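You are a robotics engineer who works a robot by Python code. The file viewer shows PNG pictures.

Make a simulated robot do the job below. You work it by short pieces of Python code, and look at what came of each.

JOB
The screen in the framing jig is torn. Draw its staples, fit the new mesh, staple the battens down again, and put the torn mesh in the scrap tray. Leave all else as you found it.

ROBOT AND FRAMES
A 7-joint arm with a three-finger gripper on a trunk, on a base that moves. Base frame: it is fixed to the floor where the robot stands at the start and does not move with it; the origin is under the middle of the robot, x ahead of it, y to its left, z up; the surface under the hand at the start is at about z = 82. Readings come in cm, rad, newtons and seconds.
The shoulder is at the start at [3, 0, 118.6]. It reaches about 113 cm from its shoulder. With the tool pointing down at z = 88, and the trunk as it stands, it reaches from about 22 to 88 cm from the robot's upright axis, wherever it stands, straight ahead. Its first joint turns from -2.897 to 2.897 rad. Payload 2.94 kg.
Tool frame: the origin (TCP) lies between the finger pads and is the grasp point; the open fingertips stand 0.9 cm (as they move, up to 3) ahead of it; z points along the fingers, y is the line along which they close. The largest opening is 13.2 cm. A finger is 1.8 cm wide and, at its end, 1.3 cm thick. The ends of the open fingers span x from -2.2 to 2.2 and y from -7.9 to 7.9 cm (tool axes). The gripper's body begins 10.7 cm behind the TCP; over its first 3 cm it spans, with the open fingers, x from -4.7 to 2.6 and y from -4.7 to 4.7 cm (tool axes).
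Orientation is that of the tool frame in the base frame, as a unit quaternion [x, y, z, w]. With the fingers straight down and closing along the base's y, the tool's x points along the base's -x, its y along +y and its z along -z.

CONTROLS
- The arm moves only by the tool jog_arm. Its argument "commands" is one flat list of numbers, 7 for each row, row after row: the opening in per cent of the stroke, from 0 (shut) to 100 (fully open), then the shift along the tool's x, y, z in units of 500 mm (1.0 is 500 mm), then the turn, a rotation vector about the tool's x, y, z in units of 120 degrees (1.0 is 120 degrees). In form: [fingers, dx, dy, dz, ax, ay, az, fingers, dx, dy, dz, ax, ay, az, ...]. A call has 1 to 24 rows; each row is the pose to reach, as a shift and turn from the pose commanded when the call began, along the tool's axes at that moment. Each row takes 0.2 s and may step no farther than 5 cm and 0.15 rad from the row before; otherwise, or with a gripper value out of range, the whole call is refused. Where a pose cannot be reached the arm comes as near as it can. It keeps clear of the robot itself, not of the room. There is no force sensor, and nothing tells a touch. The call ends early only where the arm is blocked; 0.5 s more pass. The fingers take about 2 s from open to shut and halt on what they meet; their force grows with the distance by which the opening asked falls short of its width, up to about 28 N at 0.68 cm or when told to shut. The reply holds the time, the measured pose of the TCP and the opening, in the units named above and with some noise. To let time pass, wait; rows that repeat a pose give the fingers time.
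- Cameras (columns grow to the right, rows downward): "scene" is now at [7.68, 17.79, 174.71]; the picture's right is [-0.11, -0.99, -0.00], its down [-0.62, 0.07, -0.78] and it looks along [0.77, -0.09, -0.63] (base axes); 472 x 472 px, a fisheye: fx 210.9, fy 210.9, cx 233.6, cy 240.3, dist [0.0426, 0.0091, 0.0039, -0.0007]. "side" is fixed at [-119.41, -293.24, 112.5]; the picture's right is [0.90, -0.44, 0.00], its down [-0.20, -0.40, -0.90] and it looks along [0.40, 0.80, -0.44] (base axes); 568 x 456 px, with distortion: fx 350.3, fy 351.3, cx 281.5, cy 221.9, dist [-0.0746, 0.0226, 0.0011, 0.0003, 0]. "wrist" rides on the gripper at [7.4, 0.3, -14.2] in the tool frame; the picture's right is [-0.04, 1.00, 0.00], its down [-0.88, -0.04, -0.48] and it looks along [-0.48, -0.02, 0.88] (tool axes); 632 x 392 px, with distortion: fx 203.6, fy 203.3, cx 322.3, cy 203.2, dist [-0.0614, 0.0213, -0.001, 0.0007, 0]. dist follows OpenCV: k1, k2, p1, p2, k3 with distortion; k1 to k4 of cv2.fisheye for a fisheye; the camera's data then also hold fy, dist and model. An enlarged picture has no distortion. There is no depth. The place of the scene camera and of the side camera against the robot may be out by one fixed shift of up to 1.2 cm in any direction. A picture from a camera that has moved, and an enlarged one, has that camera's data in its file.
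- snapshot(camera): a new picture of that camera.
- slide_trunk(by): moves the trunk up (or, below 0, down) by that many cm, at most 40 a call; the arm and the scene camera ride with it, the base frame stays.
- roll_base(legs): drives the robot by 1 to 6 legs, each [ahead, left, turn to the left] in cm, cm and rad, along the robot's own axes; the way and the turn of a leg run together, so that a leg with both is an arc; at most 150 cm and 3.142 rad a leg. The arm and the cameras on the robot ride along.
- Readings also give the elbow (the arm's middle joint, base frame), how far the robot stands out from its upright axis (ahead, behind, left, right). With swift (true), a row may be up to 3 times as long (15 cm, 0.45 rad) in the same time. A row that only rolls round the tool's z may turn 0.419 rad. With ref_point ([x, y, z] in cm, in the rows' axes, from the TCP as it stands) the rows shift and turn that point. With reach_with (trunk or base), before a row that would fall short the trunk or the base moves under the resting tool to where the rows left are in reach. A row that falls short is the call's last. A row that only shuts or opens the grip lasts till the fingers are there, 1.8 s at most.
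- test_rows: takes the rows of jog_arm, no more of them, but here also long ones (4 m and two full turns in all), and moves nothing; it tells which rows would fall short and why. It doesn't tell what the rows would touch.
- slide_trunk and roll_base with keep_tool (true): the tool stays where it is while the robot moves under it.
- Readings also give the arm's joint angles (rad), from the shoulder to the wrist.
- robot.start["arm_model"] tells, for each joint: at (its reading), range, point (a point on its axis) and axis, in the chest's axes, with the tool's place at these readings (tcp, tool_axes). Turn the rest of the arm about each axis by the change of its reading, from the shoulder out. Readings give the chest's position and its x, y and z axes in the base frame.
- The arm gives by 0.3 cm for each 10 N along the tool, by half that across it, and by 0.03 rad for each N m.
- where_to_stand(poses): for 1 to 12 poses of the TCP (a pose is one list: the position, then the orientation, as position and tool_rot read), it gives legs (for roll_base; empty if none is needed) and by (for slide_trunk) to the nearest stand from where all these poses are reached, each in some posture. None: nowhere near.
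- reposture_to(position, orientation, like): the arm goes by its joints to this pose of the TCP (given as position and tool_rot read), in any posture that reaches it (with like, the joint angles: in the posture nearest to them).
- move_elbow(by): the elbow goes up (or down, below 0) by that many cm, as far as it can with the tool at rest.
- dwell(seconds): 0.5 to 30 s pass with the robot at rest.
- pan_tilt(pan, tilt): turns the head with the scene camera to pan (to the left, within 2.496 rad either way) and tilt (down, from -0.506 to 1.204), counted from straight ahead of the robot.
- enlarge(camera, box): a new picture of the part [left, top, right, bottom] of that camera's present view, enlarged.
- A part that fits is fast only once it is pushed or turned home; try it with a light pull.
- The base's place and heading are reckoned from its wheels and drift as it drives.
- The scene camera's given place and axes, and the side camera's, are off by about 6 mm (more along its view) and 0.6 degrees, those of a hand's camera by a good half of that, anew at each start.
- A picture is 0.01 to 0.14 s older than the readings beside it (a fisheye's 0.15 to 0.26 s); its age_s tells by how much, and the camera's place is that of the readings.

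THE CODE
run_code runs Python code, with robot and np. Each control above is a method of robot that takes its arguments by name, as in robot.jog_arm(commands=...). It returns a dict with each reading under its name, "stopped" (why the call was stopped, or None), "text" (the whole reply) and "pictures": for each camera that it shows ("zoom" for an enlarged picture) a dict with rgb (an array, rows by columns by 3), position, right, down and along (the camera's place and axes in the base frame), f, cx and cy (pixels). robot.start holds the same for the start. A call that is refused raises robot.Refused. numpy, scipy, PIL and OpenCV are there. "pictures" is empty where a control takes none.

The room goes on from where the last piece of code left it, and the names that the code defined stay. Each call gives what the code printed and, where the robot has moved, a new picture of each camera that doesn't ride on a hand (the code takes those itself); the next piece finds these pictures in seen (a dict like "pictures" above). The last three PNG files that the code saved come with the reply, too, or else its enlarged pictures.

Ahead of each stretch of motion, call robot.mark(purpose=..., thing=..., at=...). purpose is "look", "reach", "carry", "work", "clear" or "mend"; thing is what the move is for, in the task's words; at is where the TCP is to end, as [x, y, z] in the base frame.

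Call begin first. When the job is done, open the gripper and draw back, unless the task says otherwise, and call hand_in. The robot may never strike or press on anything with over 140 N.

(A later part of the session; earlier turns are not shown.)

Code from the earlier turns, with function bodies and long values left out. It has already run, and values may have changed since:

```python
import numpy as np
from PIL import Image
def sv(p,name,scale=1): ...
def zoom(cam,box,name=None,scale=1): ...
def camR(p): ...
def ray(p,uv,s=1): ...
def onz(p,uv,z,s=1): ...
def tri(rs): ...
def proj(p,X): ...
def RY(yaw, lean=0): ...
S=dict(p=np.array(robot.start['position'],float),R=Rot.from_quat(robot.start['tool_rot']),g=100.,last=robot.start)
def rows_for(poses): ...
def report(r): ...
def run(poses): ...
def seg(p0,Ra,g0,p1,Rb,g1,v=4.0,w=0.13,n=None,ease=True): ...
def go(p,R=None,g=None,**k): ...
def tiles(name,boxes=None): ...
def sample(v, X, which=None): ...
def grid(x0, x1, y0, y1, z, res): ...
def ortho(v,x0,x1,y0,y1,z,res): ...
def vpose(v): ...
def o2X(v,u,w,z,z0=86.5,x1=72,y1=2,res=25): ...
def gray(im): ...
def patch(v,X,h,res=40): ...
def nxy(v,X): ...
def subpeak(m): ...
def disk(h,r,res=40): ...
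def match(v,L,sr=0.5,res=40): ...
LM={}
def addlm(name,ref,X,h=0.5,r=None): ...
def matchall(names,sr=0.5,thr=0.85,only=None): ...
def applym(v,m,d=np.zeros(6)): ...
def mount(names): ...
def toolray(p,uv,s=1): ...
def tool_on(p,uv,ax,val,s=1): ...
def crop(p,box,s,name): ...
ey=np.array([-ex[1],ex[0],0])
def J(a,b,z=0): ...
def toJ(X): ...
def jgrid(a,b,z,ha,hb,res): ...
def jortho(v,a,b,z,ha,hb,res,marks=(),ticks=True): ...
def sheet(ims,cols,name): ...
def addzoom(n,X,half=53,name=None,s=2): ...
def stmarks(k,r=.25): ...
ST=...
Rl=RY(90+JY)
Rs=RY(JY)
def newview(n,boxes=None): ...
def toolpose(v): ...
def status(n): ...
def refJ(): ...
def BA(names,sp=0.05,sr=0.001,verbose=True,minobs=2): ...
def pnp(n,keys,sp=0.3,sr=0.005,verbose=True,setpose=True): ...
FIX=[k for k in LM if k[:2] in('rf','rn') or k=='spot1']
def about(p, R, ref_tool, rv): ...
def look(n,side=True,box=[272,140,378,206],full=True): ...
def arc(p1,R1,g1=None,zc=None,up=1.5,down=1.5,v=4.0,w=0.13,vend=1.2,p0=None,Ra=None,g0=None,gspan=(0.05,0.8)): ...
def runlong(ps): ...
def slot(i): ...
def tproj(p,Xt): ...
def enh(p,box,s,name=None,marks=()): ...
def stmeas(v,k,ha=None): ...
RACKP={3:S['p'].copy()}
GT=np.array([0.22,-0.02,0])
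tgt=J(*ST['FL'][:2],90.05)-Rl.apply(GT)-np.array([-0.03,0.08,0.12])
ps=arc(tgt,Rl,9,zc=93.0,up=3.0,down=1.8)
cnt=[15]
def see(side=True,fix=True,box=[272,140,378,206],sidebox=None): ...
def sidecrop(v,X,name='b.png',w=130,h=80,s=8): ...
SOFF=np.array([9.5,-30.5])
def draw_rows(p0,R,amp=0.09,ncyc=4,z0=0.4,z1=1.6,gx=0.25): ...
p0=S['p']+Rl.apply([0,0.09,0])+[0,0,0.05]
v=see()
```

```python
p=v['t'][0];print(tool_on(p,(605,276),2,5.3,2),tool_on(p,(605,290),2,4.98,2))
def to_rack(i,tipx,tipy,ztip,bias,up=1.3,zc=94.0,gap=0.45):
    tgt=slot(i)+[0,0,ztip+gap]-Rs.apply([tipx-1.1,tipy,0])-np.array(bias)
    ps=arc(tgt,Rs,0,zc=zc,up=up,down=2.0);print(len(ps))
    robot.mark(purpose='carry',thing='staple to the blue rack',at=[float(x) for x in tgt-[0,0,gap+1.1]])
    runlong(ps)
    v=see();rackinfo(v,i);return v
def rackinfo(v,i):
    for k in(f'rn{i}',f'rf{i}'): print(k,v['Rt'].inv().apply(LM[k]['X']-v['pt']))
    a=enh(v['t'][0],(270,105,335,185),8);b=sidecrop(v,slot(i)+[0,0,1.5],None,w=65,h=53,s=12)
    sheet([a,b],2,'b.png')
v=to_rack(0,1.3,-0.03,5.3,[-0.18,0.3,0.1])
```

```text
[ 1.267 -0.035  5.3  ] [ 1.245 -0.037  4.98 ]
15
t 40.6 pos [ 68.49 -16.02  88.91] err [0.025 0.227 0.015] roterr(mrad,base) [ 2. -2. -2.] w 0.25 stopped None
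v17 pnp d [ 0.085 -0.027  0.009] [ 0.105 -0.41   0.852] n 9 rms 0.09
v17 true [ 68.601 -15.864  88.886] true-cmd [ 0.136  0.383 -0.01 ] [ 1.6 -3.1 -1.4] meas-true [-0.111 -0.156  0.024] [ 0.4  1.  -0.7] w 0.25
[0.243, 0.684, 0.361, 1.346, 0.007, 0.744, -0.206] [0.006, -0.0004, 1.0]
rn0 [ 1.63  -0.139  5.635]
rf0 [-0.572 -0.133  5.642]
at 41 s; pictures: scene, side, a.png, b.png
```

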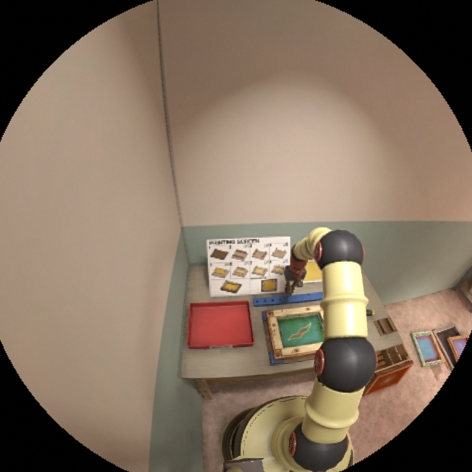

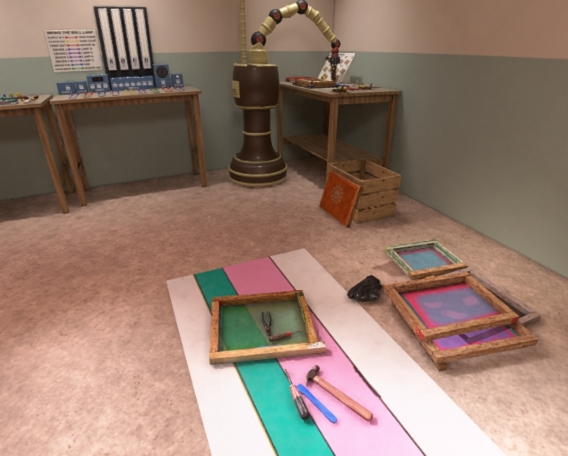

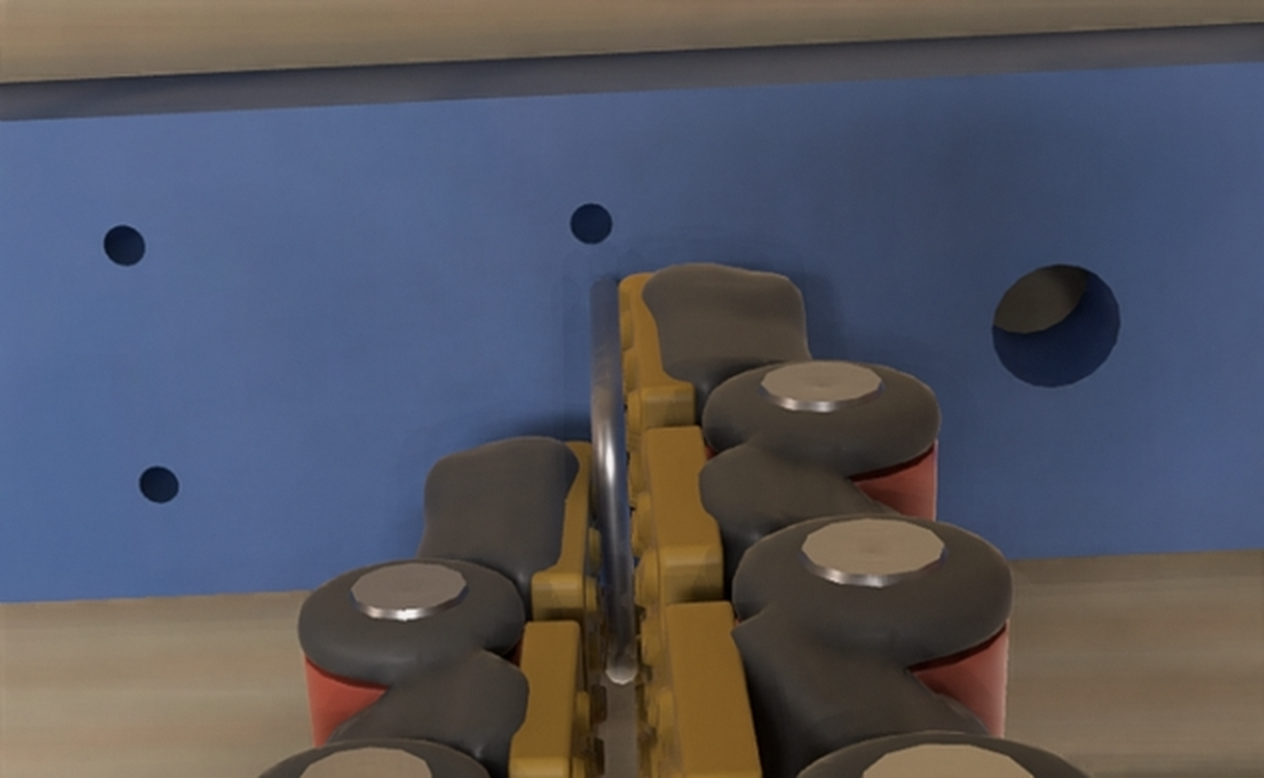

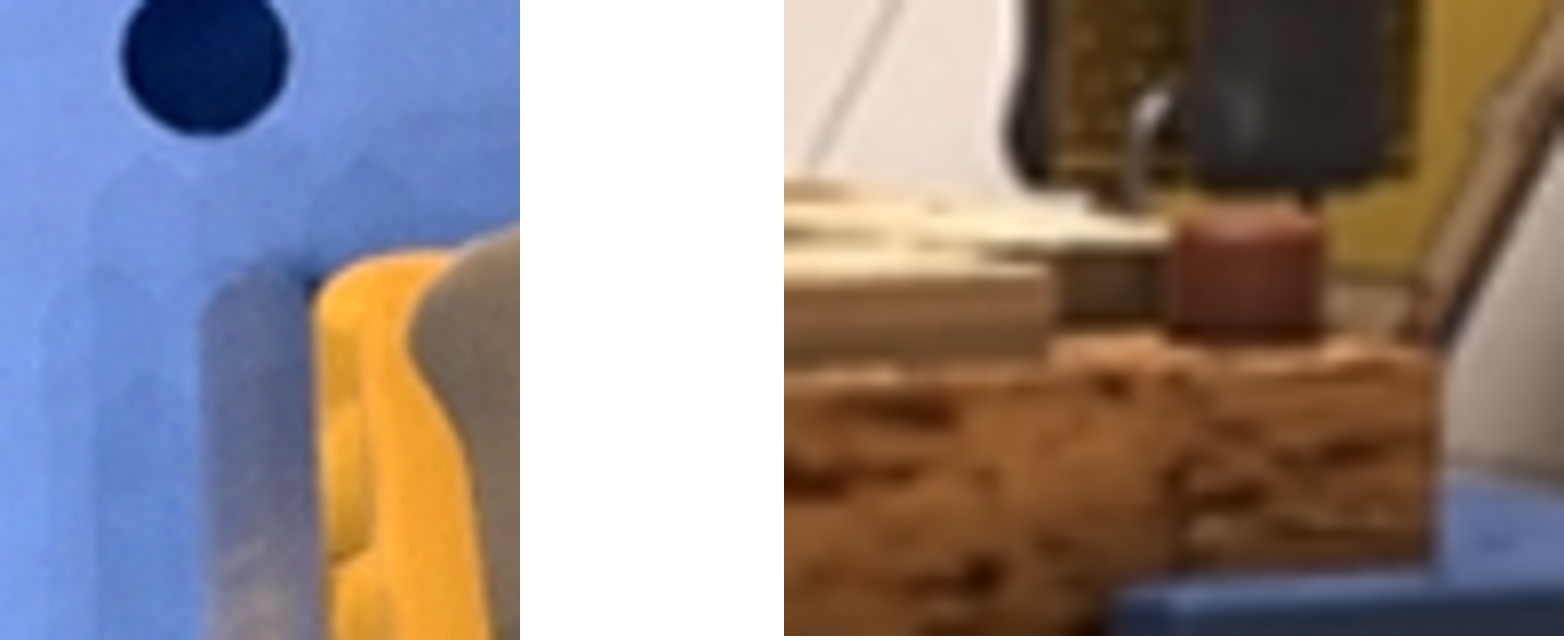

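```python
p0=S['p']+Rs.apply([0.37,-0.105,0])+[0,0,-0.12]
r=run([(p0,Rs,0)])
v=see();rackinfo(v,0)
```

```text
t 42.0 pos [ 68.17 -16.03  88.86] err [0.079 0.307 0.085] roterr(mrad,base) [ 4.  -0.1 -0. ] w 0.25 stopped None
v18 pnp d [0.021 0.138 0.021] [-0.258 -0.148  1.177] n 8 rms 0.1
v18 true [ 68.114 -15.847  88.859] true-cmd [0.023 0.49  0.084] [ 3.1 -2.2  0. ] meas-true [ 0.056 -0.183  0.001] [ 0.9  2.1 -0.1] w 0.25
[0.244, 0.675, 0.367, 1.358, 0.007, 0.735, -0.209] [0.0059, -0.0004, 1.0]
rn0 [ 1.138 -0.142  5.611]
rf0 [-1.064 -0.14   5.616]
at 42 s; pictures: scene, side, a.png, b.png
```

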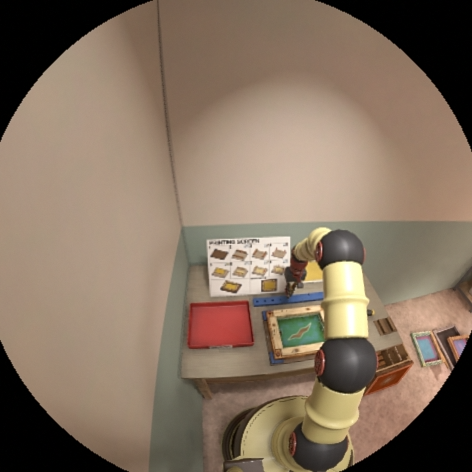

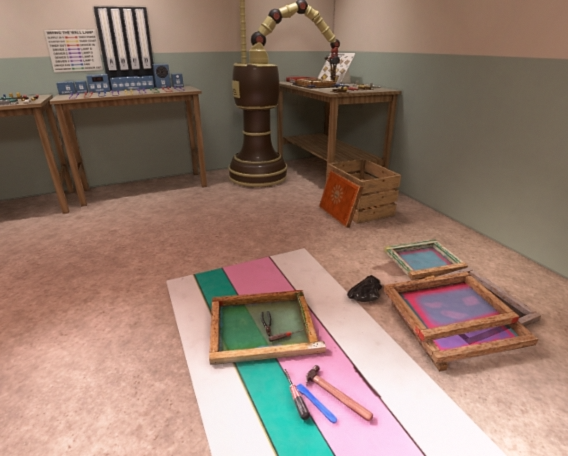

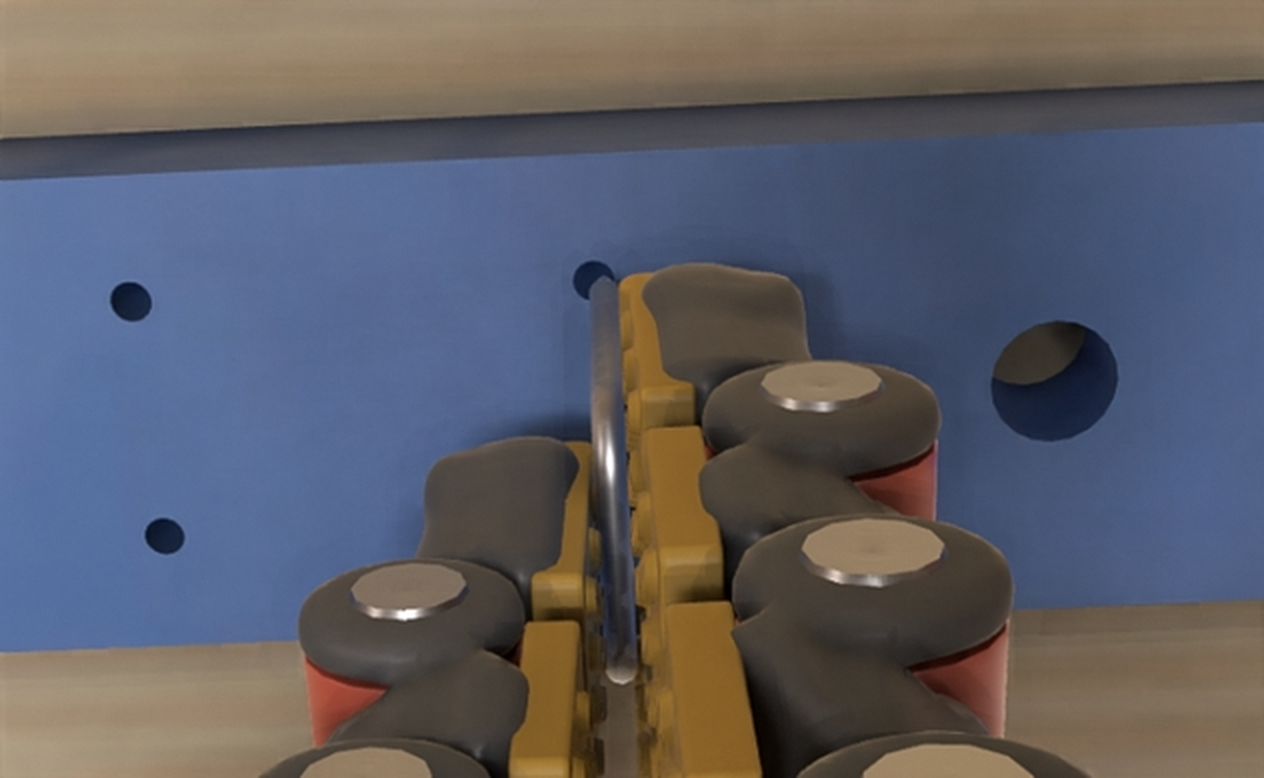

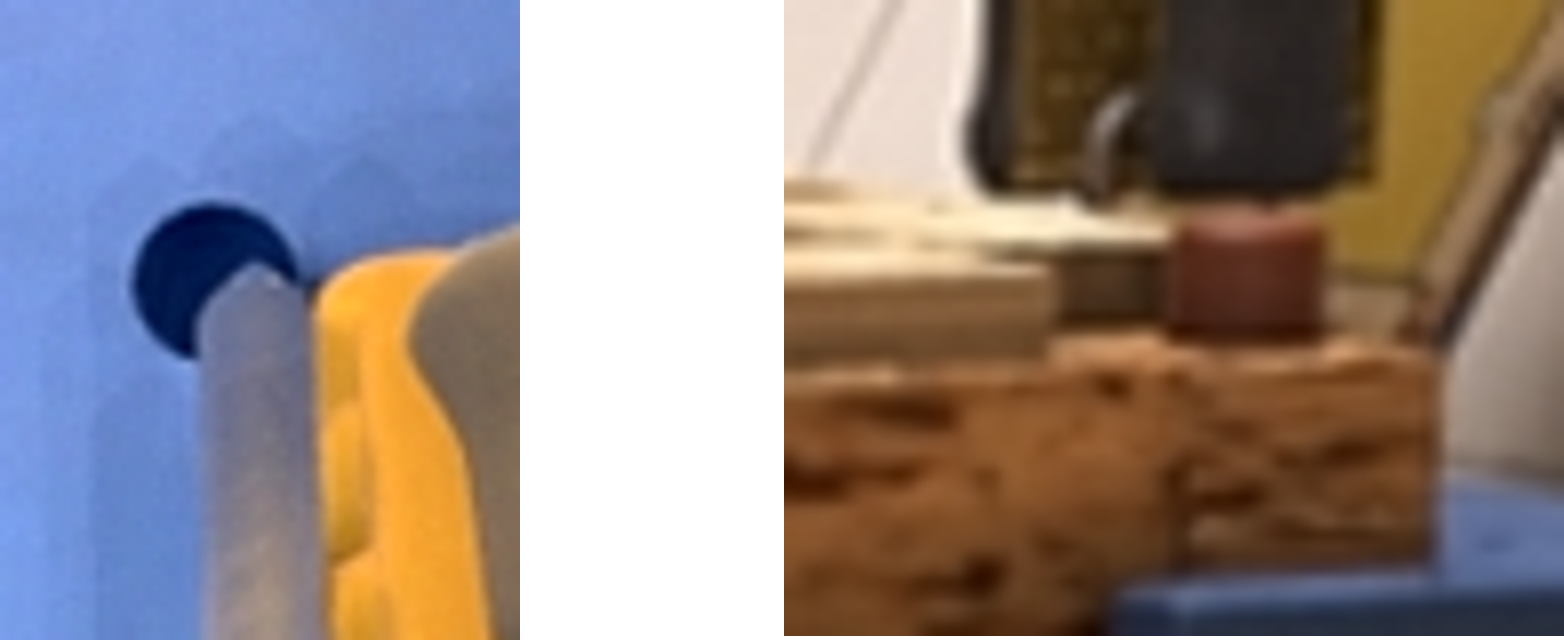

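```python
p0=S['p']+Rs.apply([-0.09,-0.12,0])
r=run([(p0+[0,0,-.05],Rs,0),(p0+[0,0,-.25],Rs,0),(p0+[0,0,-.6],Rs,0),(p0+[0,0,-.95],Rs,0)])
v=see();rackinfo(v,0)
```

```text
t 43.0 pos [ 68.04 -16.41  88.42] err [-0.136  0.051  0.595] roterr(mrad,base) [ 3.9 -6.1 -2. ] w 0.25 stopped None
v19 pnp d [ 0.032  0.077 -0.013] [ 0.543 -0.101  0.331] n 8 rms 0.1
v19 true [ 68.067 -16.203  88.484] true-cmd [-0.109  0.258  0.659] [ 1.7 -7.2 -0.6] meas-true [-0.027 -0.207 -0.064] [ 2.2  1.1 -1.4] w 0.25
[0.25, 0.684, 0.368, 1.351, 0.009, 0.73, -0.215] [0.0044, -0.0001, 1.0]
rn0 [1.131 0.222 5.231]
rf0 [-1.071  0.226  5.247]
at 43 s; pictures: scene, side, a.png, b.png
```

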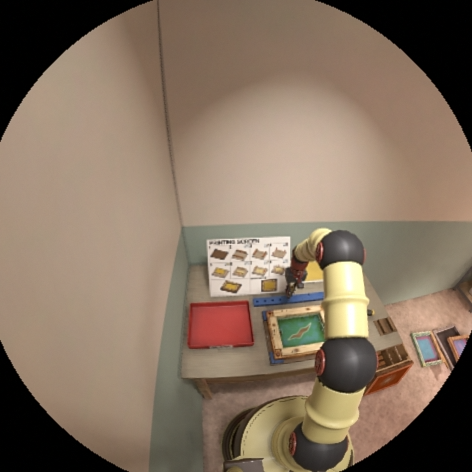

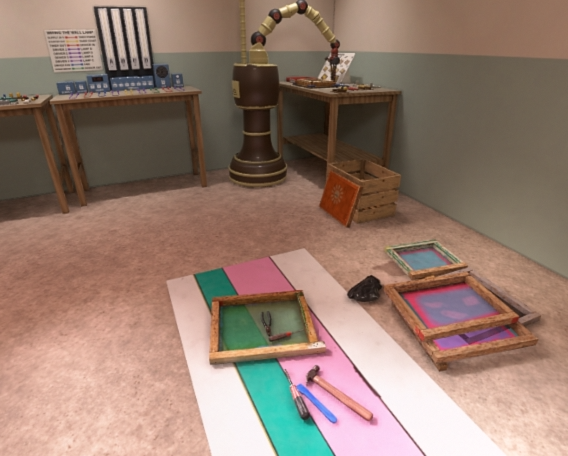

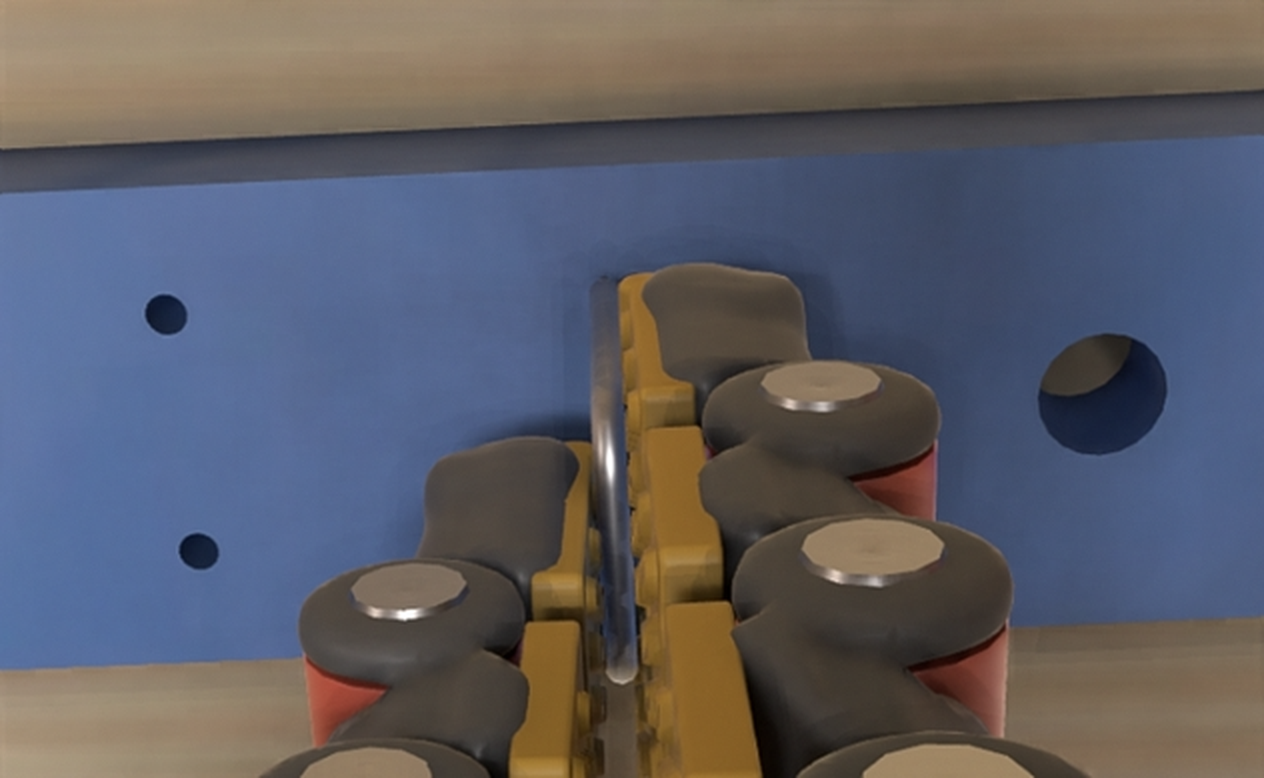

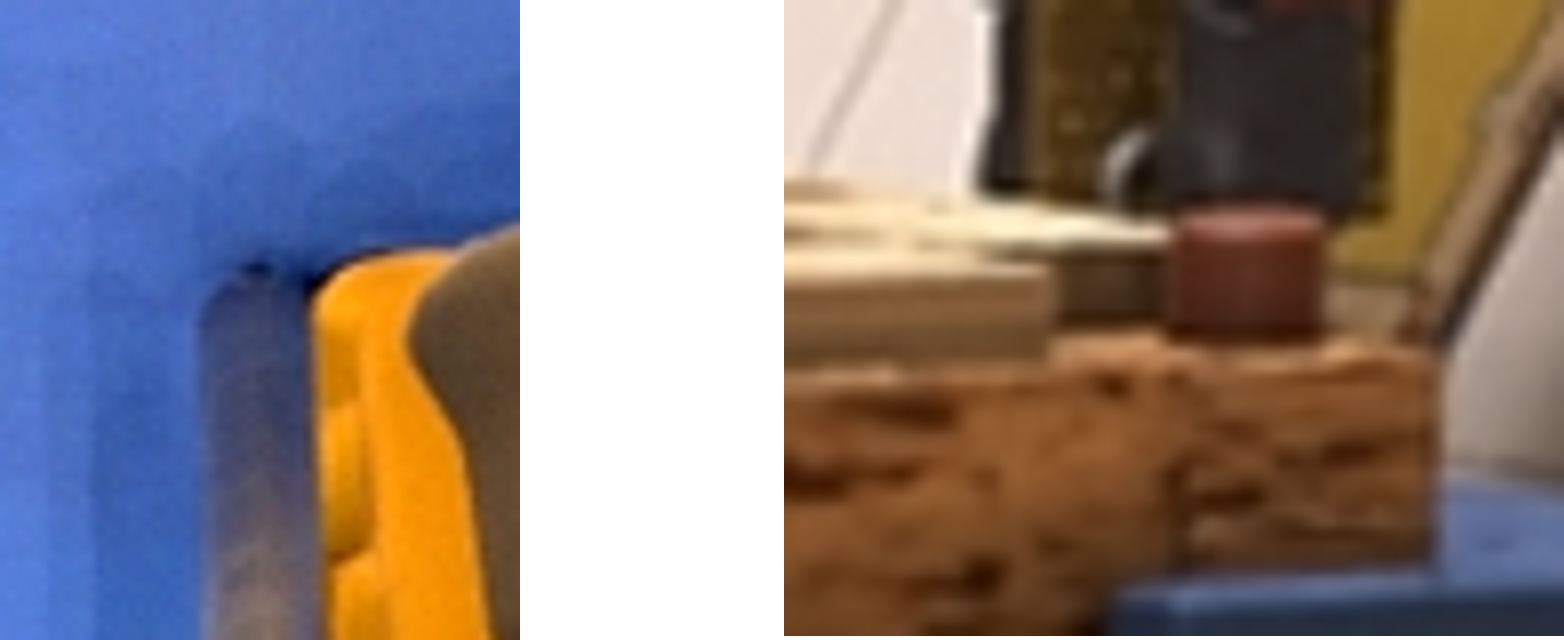

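```python
robot.mark(purpose='mend',thing='staple to the blue rack',at=[float(x) for x in slot(0)+[0.2,0,4.2]])
p0=S['p']+[0.04,0,0.47];p1=p0+0.38*ey
r=run(seg(S['p'],Rs,0,p0,Rs,0,n=2)+seg(p0,Rs,0,p1,Rs,0,n=4,ease=False))
v=see();rackinfo(v,0)
```

```text
t 44.5 pos [ 68.05 -15.9   88.26] err [-0.181  0.181 -0.035] roterr(mrad,base) [-0. -2. -0.] w 0.25 stopped None
v20 pnp d [0.016 0.053 0.002] [-0.384 -0.012  1.466] n 8 rms 0.09
v20 true [ 68.154 -15.816  88.285] true-cmd [-0.078  0.265 -0.01 ] [-1.4 -1.1  0.2] meas-true [-0.104 -0.084 -0.025] [ 1.4 -0.9 -0.2] w 0.25
[0.243, 0.681, 0.37, 1.356, 0.002, 0.726, -0.202] [0.0063, -0.0005, 1.0]
rn0 [ 1.17  -0.149  5.039]
rf0 [-1.031 -0.148  5.042]
at 45 s; pictures: scene, side, a.png, b.png
```

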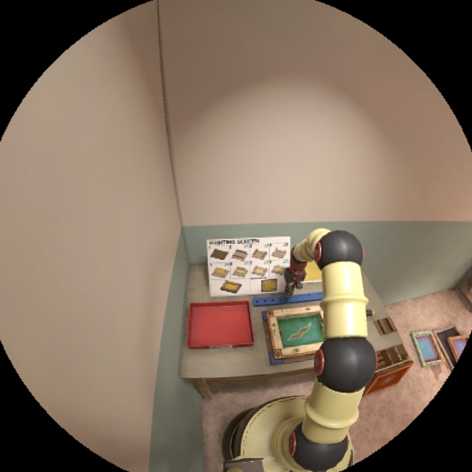

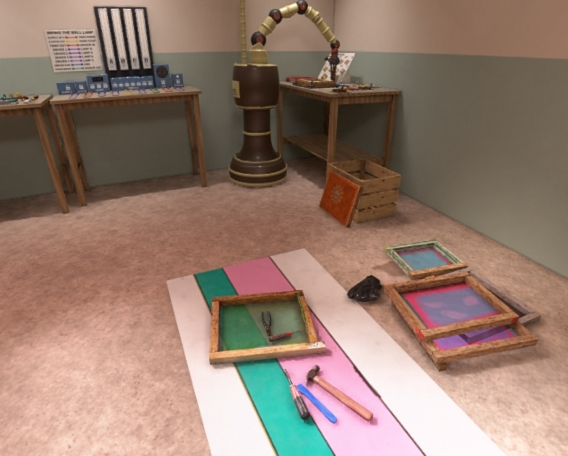

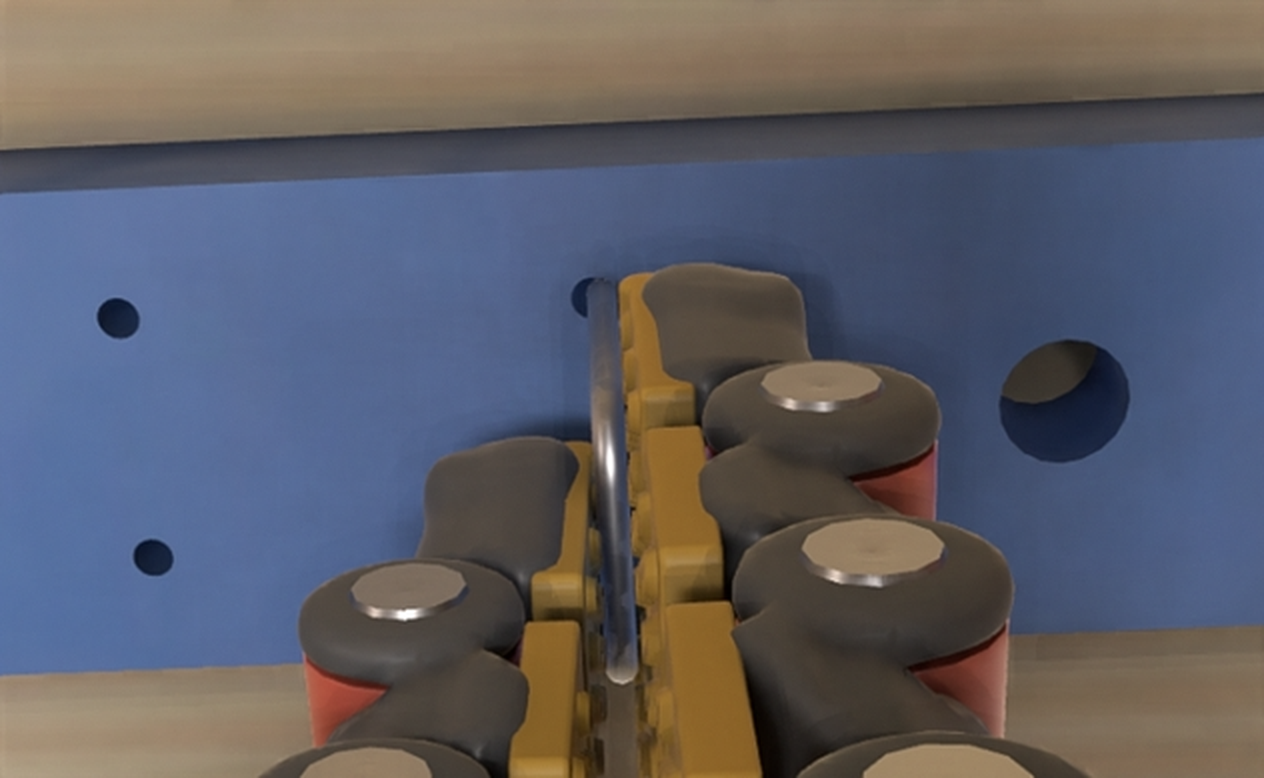

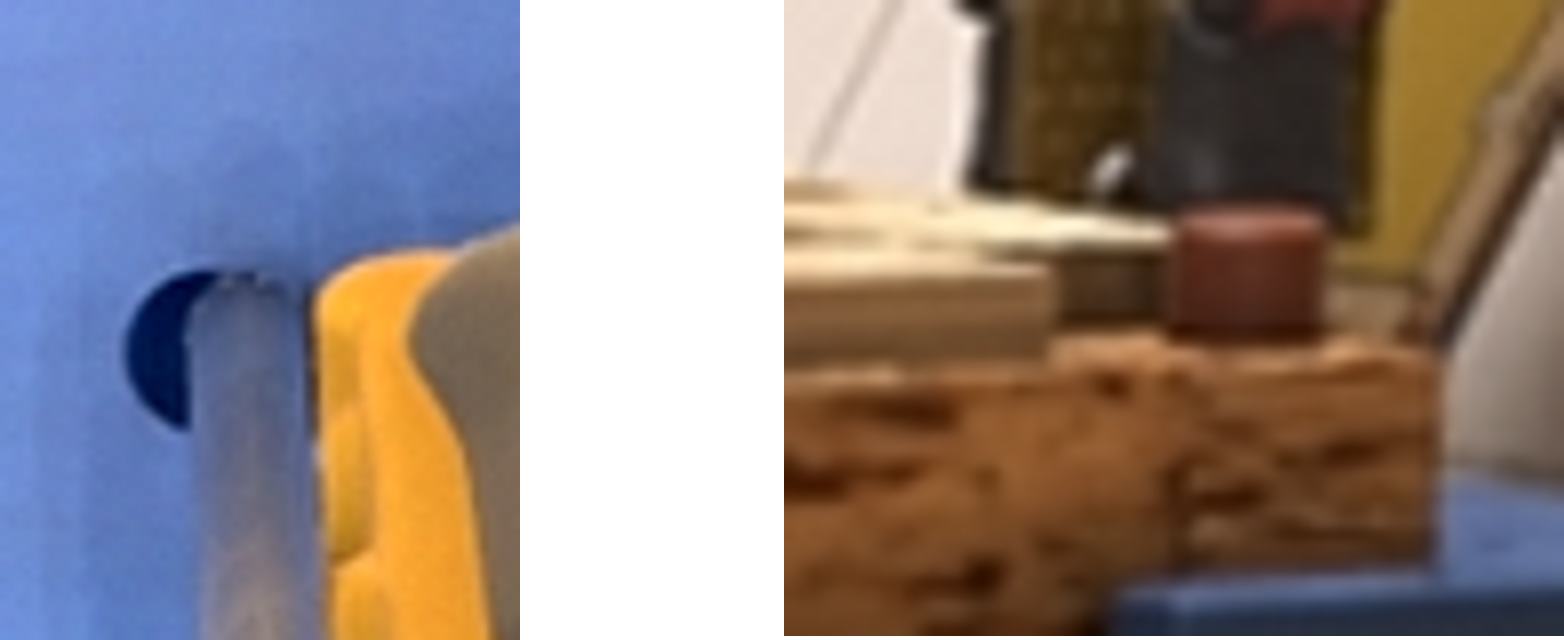

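```python
p1=S['p']+[0.03,-0.1,-0.9]
r=run(seg(S['p'],Rs,0,p1,Rs,0,n=3,ease=False))
print(r['position'][2]-S['p'][2])
if r['position'][2]-S['p'][2]<0.3:
    robot.mark(purpose='clear',thing='staple in the blue rack',at=[float(x) for x in p1+[0,0,3]])
    r=run([(p1,Rs,9)])
v=see();rackinfo(v,0);RACKP[0]=S['p'].copy()
```

```text
t 45.5 pos [ 68.05 -16.09  87.49] err [-0.211  0.091  0.095] roterr(mrad,base) [ 1.8 -8.  -0. ] w 0.25 stopped None
0.0948514582949116
t 46.2 pos [ 68.03 -16.12  87.53] err [-0.231  0.061  0.135] roterr(mrad,base) [ 2.1  6.  -2. ] w 1.22 stopped None
v21 pnp d [ 0.093  0.077 -0.029] [ 0.096 -0.23   0.506] n 8 rms 0.1
v21 true [ 68.009 -15.919  87.447] true-cmd [-0.252  0.262  0.052] [ 1.9  3.9 -0.4] meas-true [ 0.021 -0.201  0.083] [ 0.2  2.1 -1.6] w 1.22
[0.244, 0.696, 0.374, 1.346, 0.003, 0.726, -0.206] [0.0058, -0.0004, 1.0]
rn0 [ 1.008 -0.056  4.205]
rf0 [-1.194 -0.053  4.197]
at 46 s; pictures: scene, side, a.png, b.png
```

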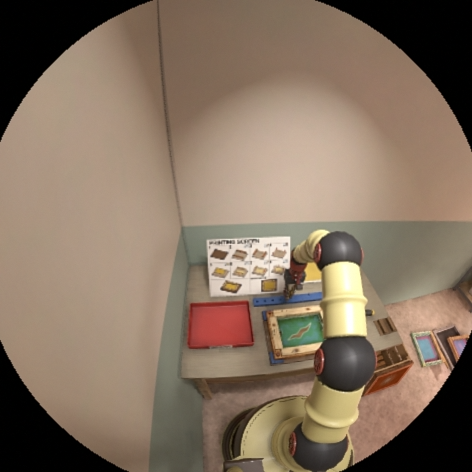

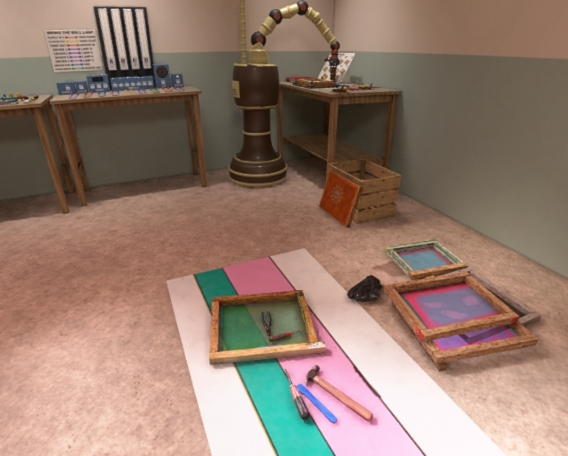

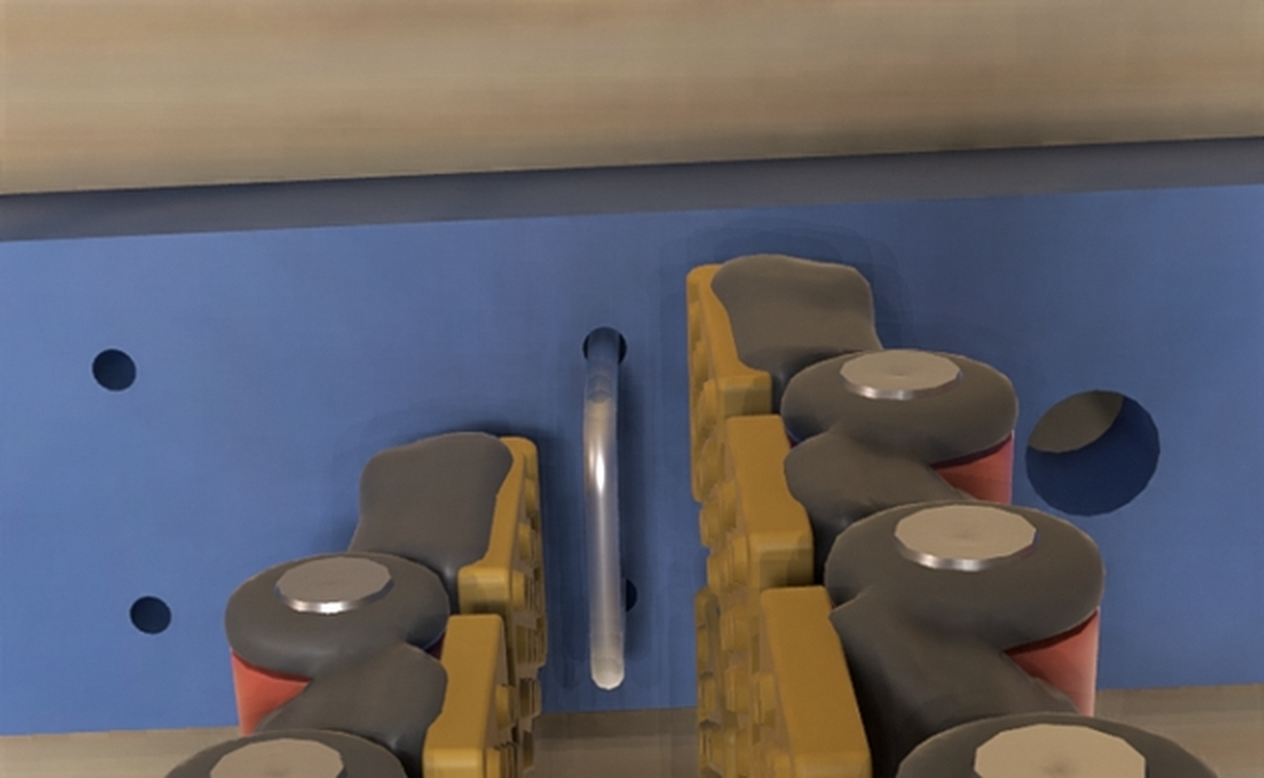

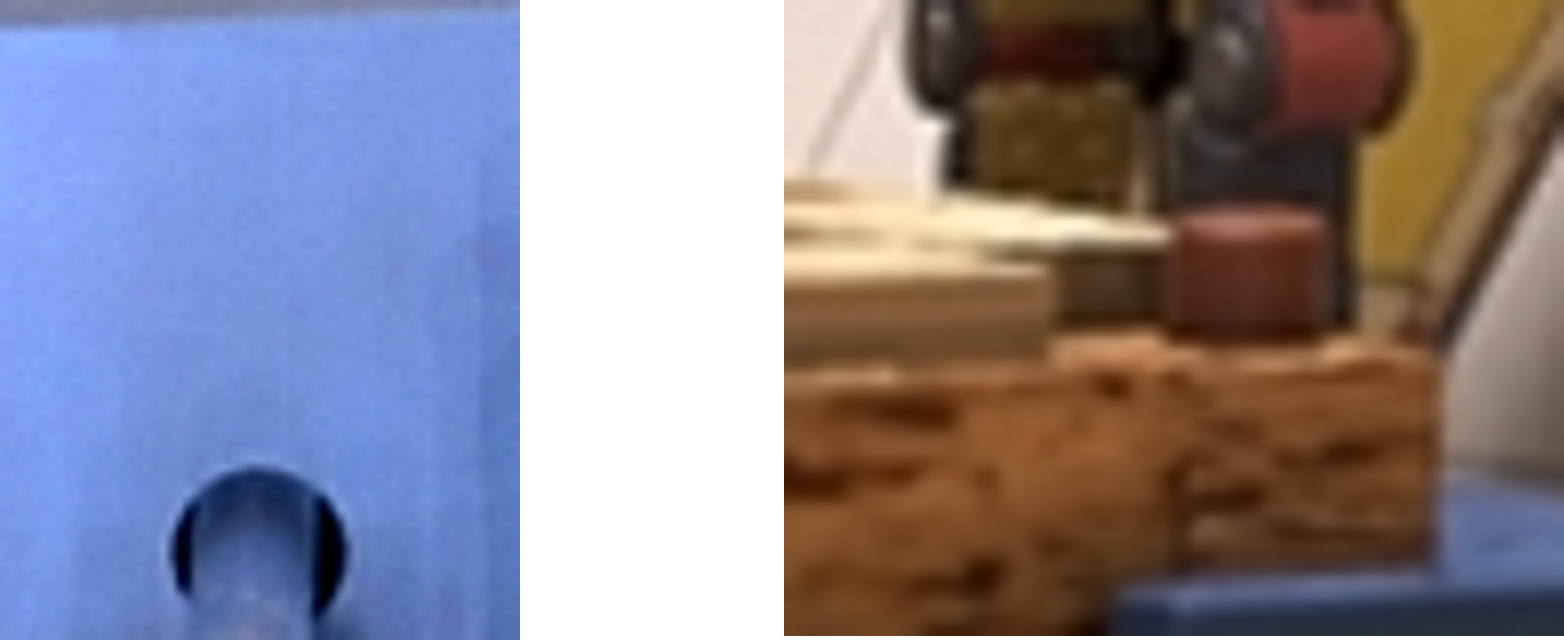

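```python
def slowend(ps,hs=(0.5,0.15)):
    p,R,g=ps[-1]
    ps=[q for q in ps[:-1] if not(np.linalg.norm(q[0][:2]-p[:2])<0.03 and q[0][2]<p[2]+hs[0]+0.4)]
    return ps+[(p+[0,0,h],R,g) for h in hs]+[(p,R,g)]
def to_staple(k,bias,up=3.0,zc=93.0,R=None):
    R=R if R is not None else (Rl if ST[k][2] else Rs)
    tgt=J(*ST[k][:2],90.05)-R.apply(GT)-np.array(bias)
    ps=slowend(arc(tgt,R,9,zc=zc,up=up,down=1.8),(0.4,));print(len(ps))
    robot.mark(purpose='reach',thing='staple in the batten',at=[float(x) for x in tgt])
    runlong(ps)
    v=see();sidecrop(v,J(*ST[k][:2],87),w=180,s=6)
    print('staple in tool',v['Rt'].inv().apply(J(*ST[k][:2],86.86)-v['pt']))
    return v
ST['L']=[0.03,13.47,0]
v=to_staple('L',[-0.05,0.18,0.06])
```

```text
10
t 49.3 pos [48.96 -3.79 90.15] err [-0.395  0.081  0.16 ] roterr(mrad,base) [ 2.1  4.  -0. ] w 1.22 stopped None
v22 pnp d [ 0.167  0.122 -0.06 ] [ 0.649 -0.495  2.281] n 7 rms 0.14
v22 true [49.125 -3.54  90.057] true-cmd [-0.23   0.332  0.067] [0.5 3.8 1.4] meas-true [-0.165 -0.25   0.093] [ 1.5  0.1 -1.5] w 1.22
[0.084, 0.243, 0.569, 1.888, 0.005, 0.443, -0.047] [0.0042, 0.0006, 1.0]
staple in tool [ 0.022 -0.165  3.197]
at 49 s; pictures: scene, side, a.png, b.png
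```

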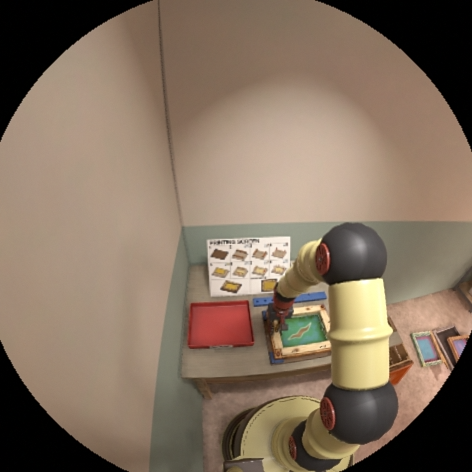

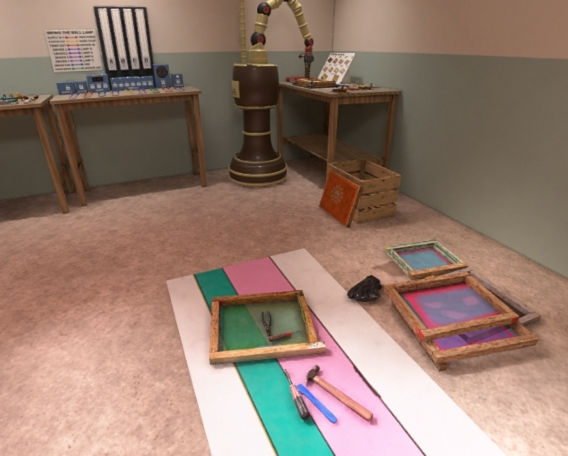

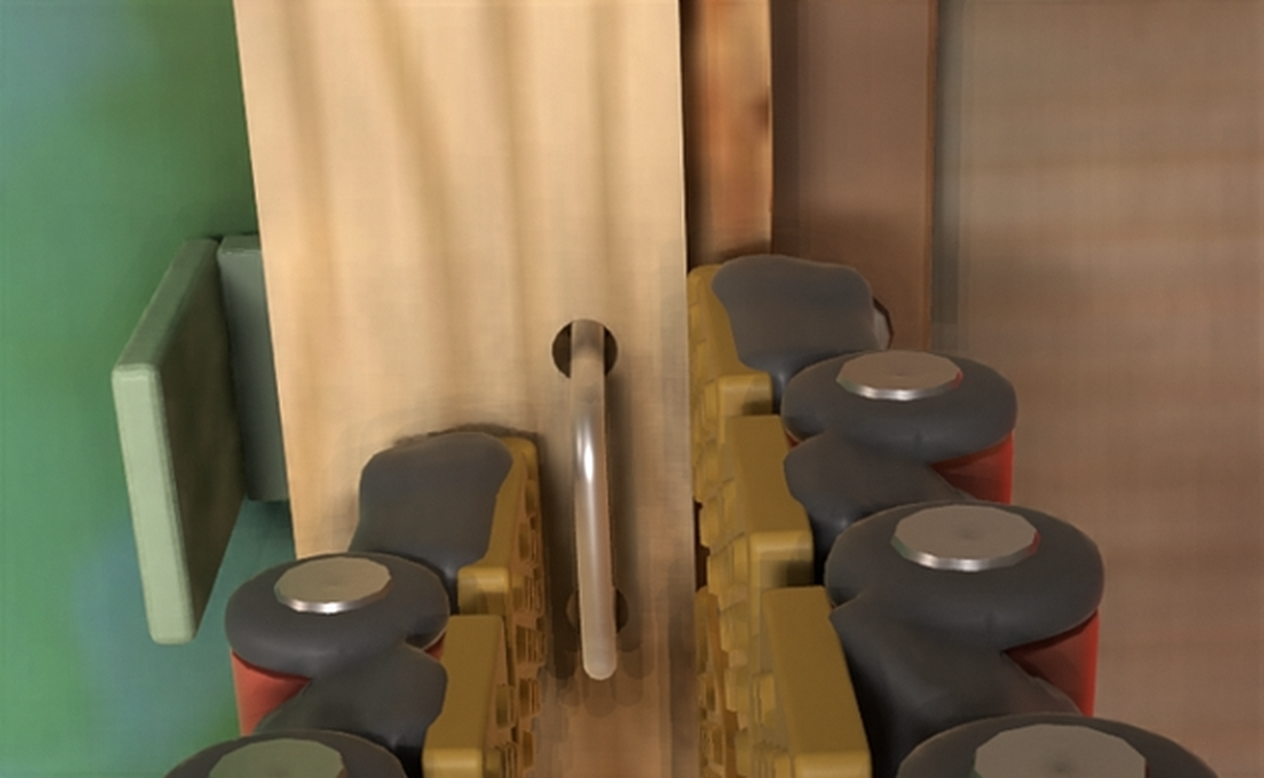

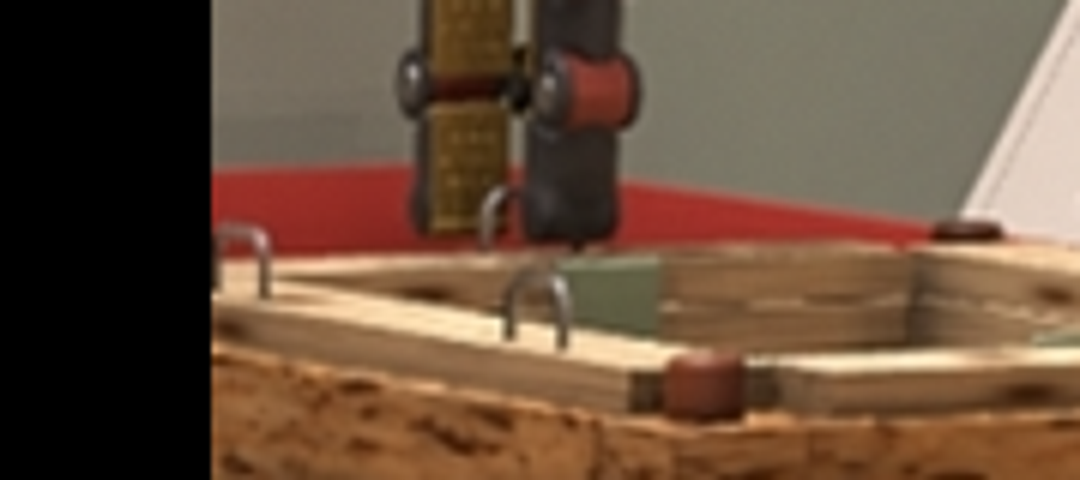

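```python
print(tool_on(v['t'][0],(585,350),2,3.2,2))
def draw(dy,dz,dx=0,**k):
    R=S['R'];p0=S['p']+R.apply([dx,dy,0])+[0,0,dz]
    robot.mark(purpose='work',thing='staple in the batten',at=[float(x) for x in p0+[0,0,1.6]])
    run([(p0,R,9),(p0,R,0),(p0,R,0)]+draw_rows(p0,R,**k))
    v=see();sidecrop(v,v['pt']-[0,0,5],w=220,h=100,s=5);return v
def look(n,side=True,box=[272,140,378,206],full=True):
    v=newview(n,None if full else [[40,0,240,124],[216,0,416,124],[216,110,416,234]])
    v['t'].insert(0,zoom('wrist',box,'a.png',2))
    if side: v['side']=zoom('side',[288,50,368,101])
    return v
v=draw(-0.17,-0.1,amp=0.1,ncyc=3,z1=1.45,gx=0.1)
```

```text
[ 1.338 -0.191  3.2  ]
t 53.5 pos [49.15 -3.96 91.67] err [-0.199  0.081  0.33 ] roterr(mrad,base) [2.2 8.  4. ] w 0.26 stopped None
v23 pnp d [ 0.099  0.082 -0.038] [ 0.282 -0.188  1.433] n 6 rms 0.13
v23 true [49.329 -3.692 91.364] true-cmd [-0.02   0.349  0.024] [0.9 5.9 3. ] meas-true [-0.179 -0.268  0.306] [1.2 2.1 0.9] w 0.26
[0.086, 0.218, 0.559, 1.892, 0.003, 0.475, -0.051] [0.006, 0.0004, 1.0]
at 54 s; pictures: scene, side, a.png, b.png
```

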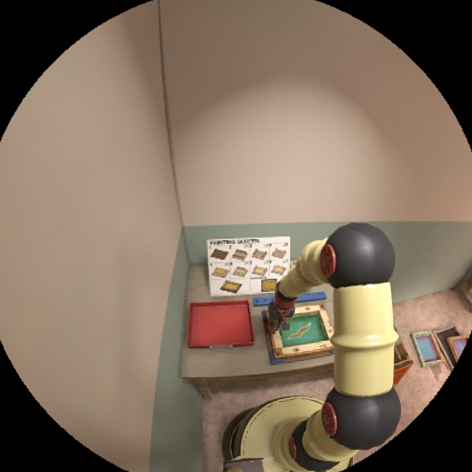

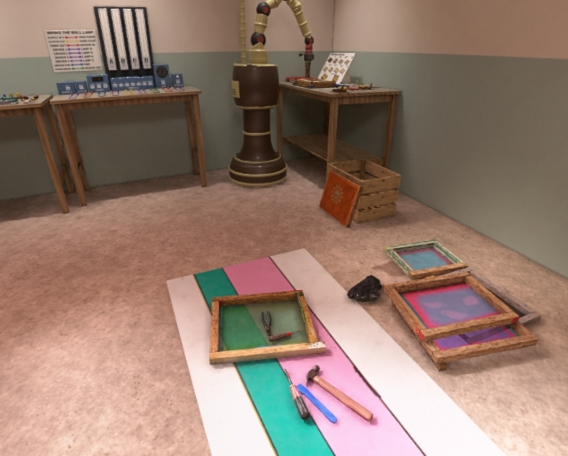

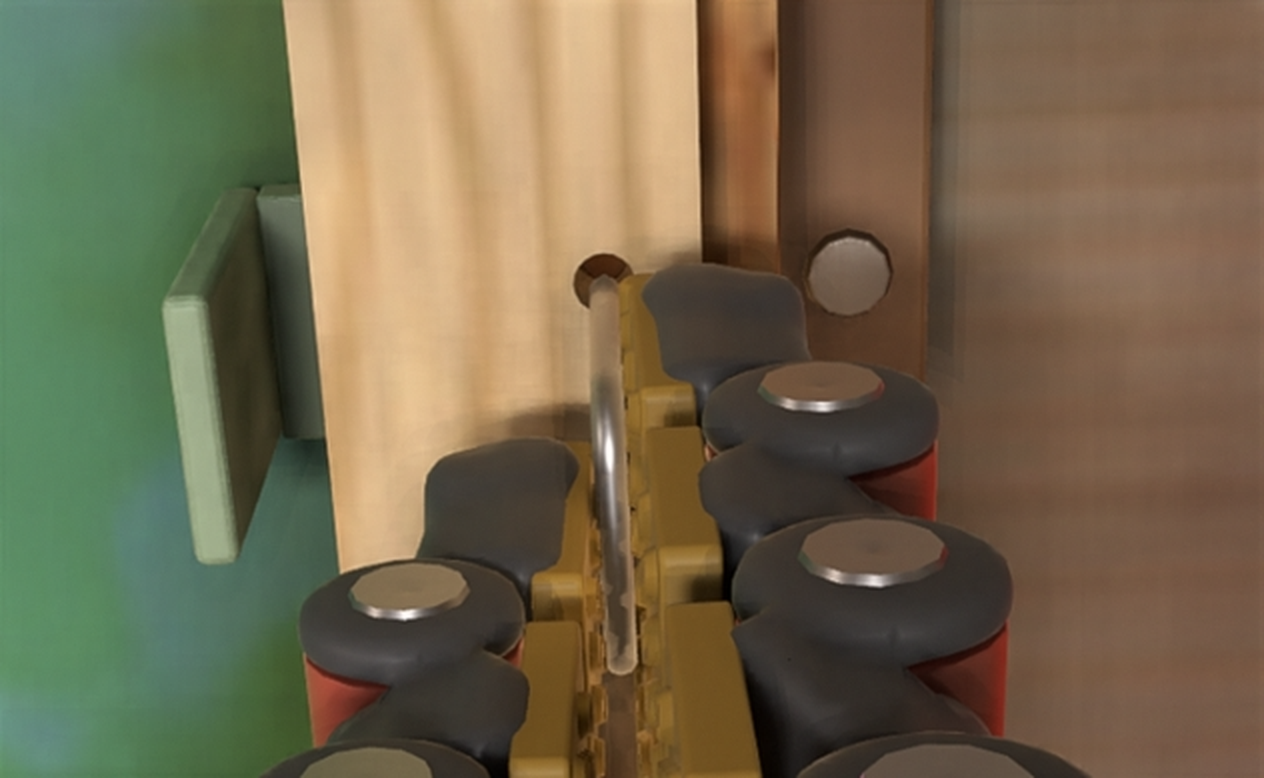

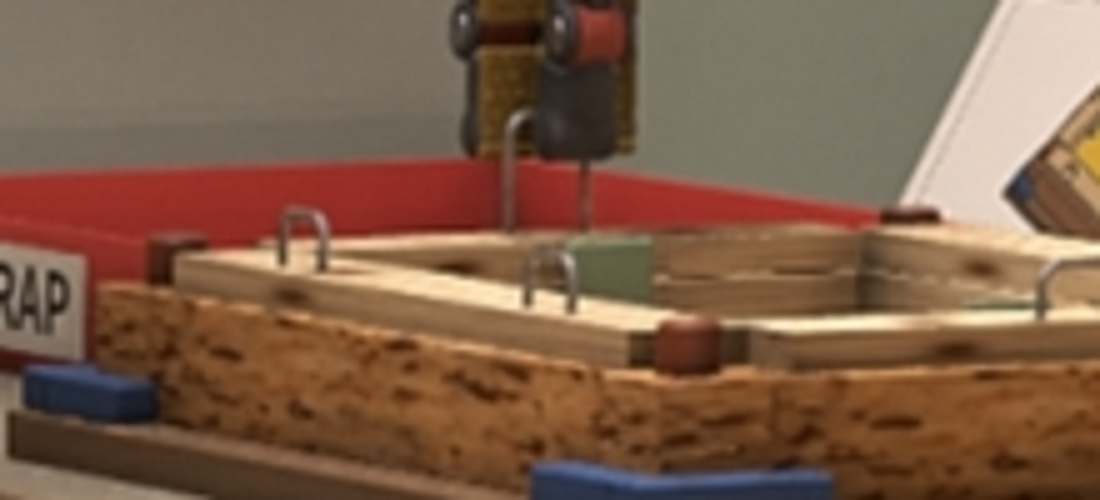

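```python
def to_rack(i,tipx,tipy,ztip,bias,up=1.5,zc=94.2,gap=0.3):
    tgt=slot(i)+[0,0,ztip+gap]-Rs.apply([tipx-1.1,tipy,0])-np.array(bias)
    ps=slowend(arc(tgt,Rs,0,zc=zc,up=up,down=2.6),(0.8,0.35,0.1));print(len(ps))
    robot.mark(purpose='carry',thing='staple to the blue rack',at=[float(x) for x in tgt-[0,0,gap+1.1]])
    runlong(ps)
    v=see();rackinfo(v,i);return v
v=to_rack(1,1.26,-0.04,5.3,[-0.2,0.3,0.08],up=2.0,zc=94.5)
```

```text
13
t 57.1 pos [ 68.02 -20.07  88.89] err [-0.266  0.167  0.125] roterr(mrad,base) [4.  1.9 2. ] w 0.26 stopped None
v24 pnp d [ 0.097  0.123 -0.066] [ 0.863 -0.308  0.429] n 6 rms 0.04
v24 true [ 68.049 -20.03   88.856] true-cmd [-0.237  0.207  0.092] [2.2 0.2 2.2] meas-true [-0.029 -0.04   0.034] [ 1.9  1.8 -0.3] w 0.26
[0.304, 0.689, 0.379, 1.304, 0.005, 0.766, -0.269] [0.0059, -0.0007, 1.0]
rn1 [1.226 0.044 5.612]
rf1 [-0.976  0.041  5.612]
at 57 s; pictures: scene, side, a.png, b.png
```

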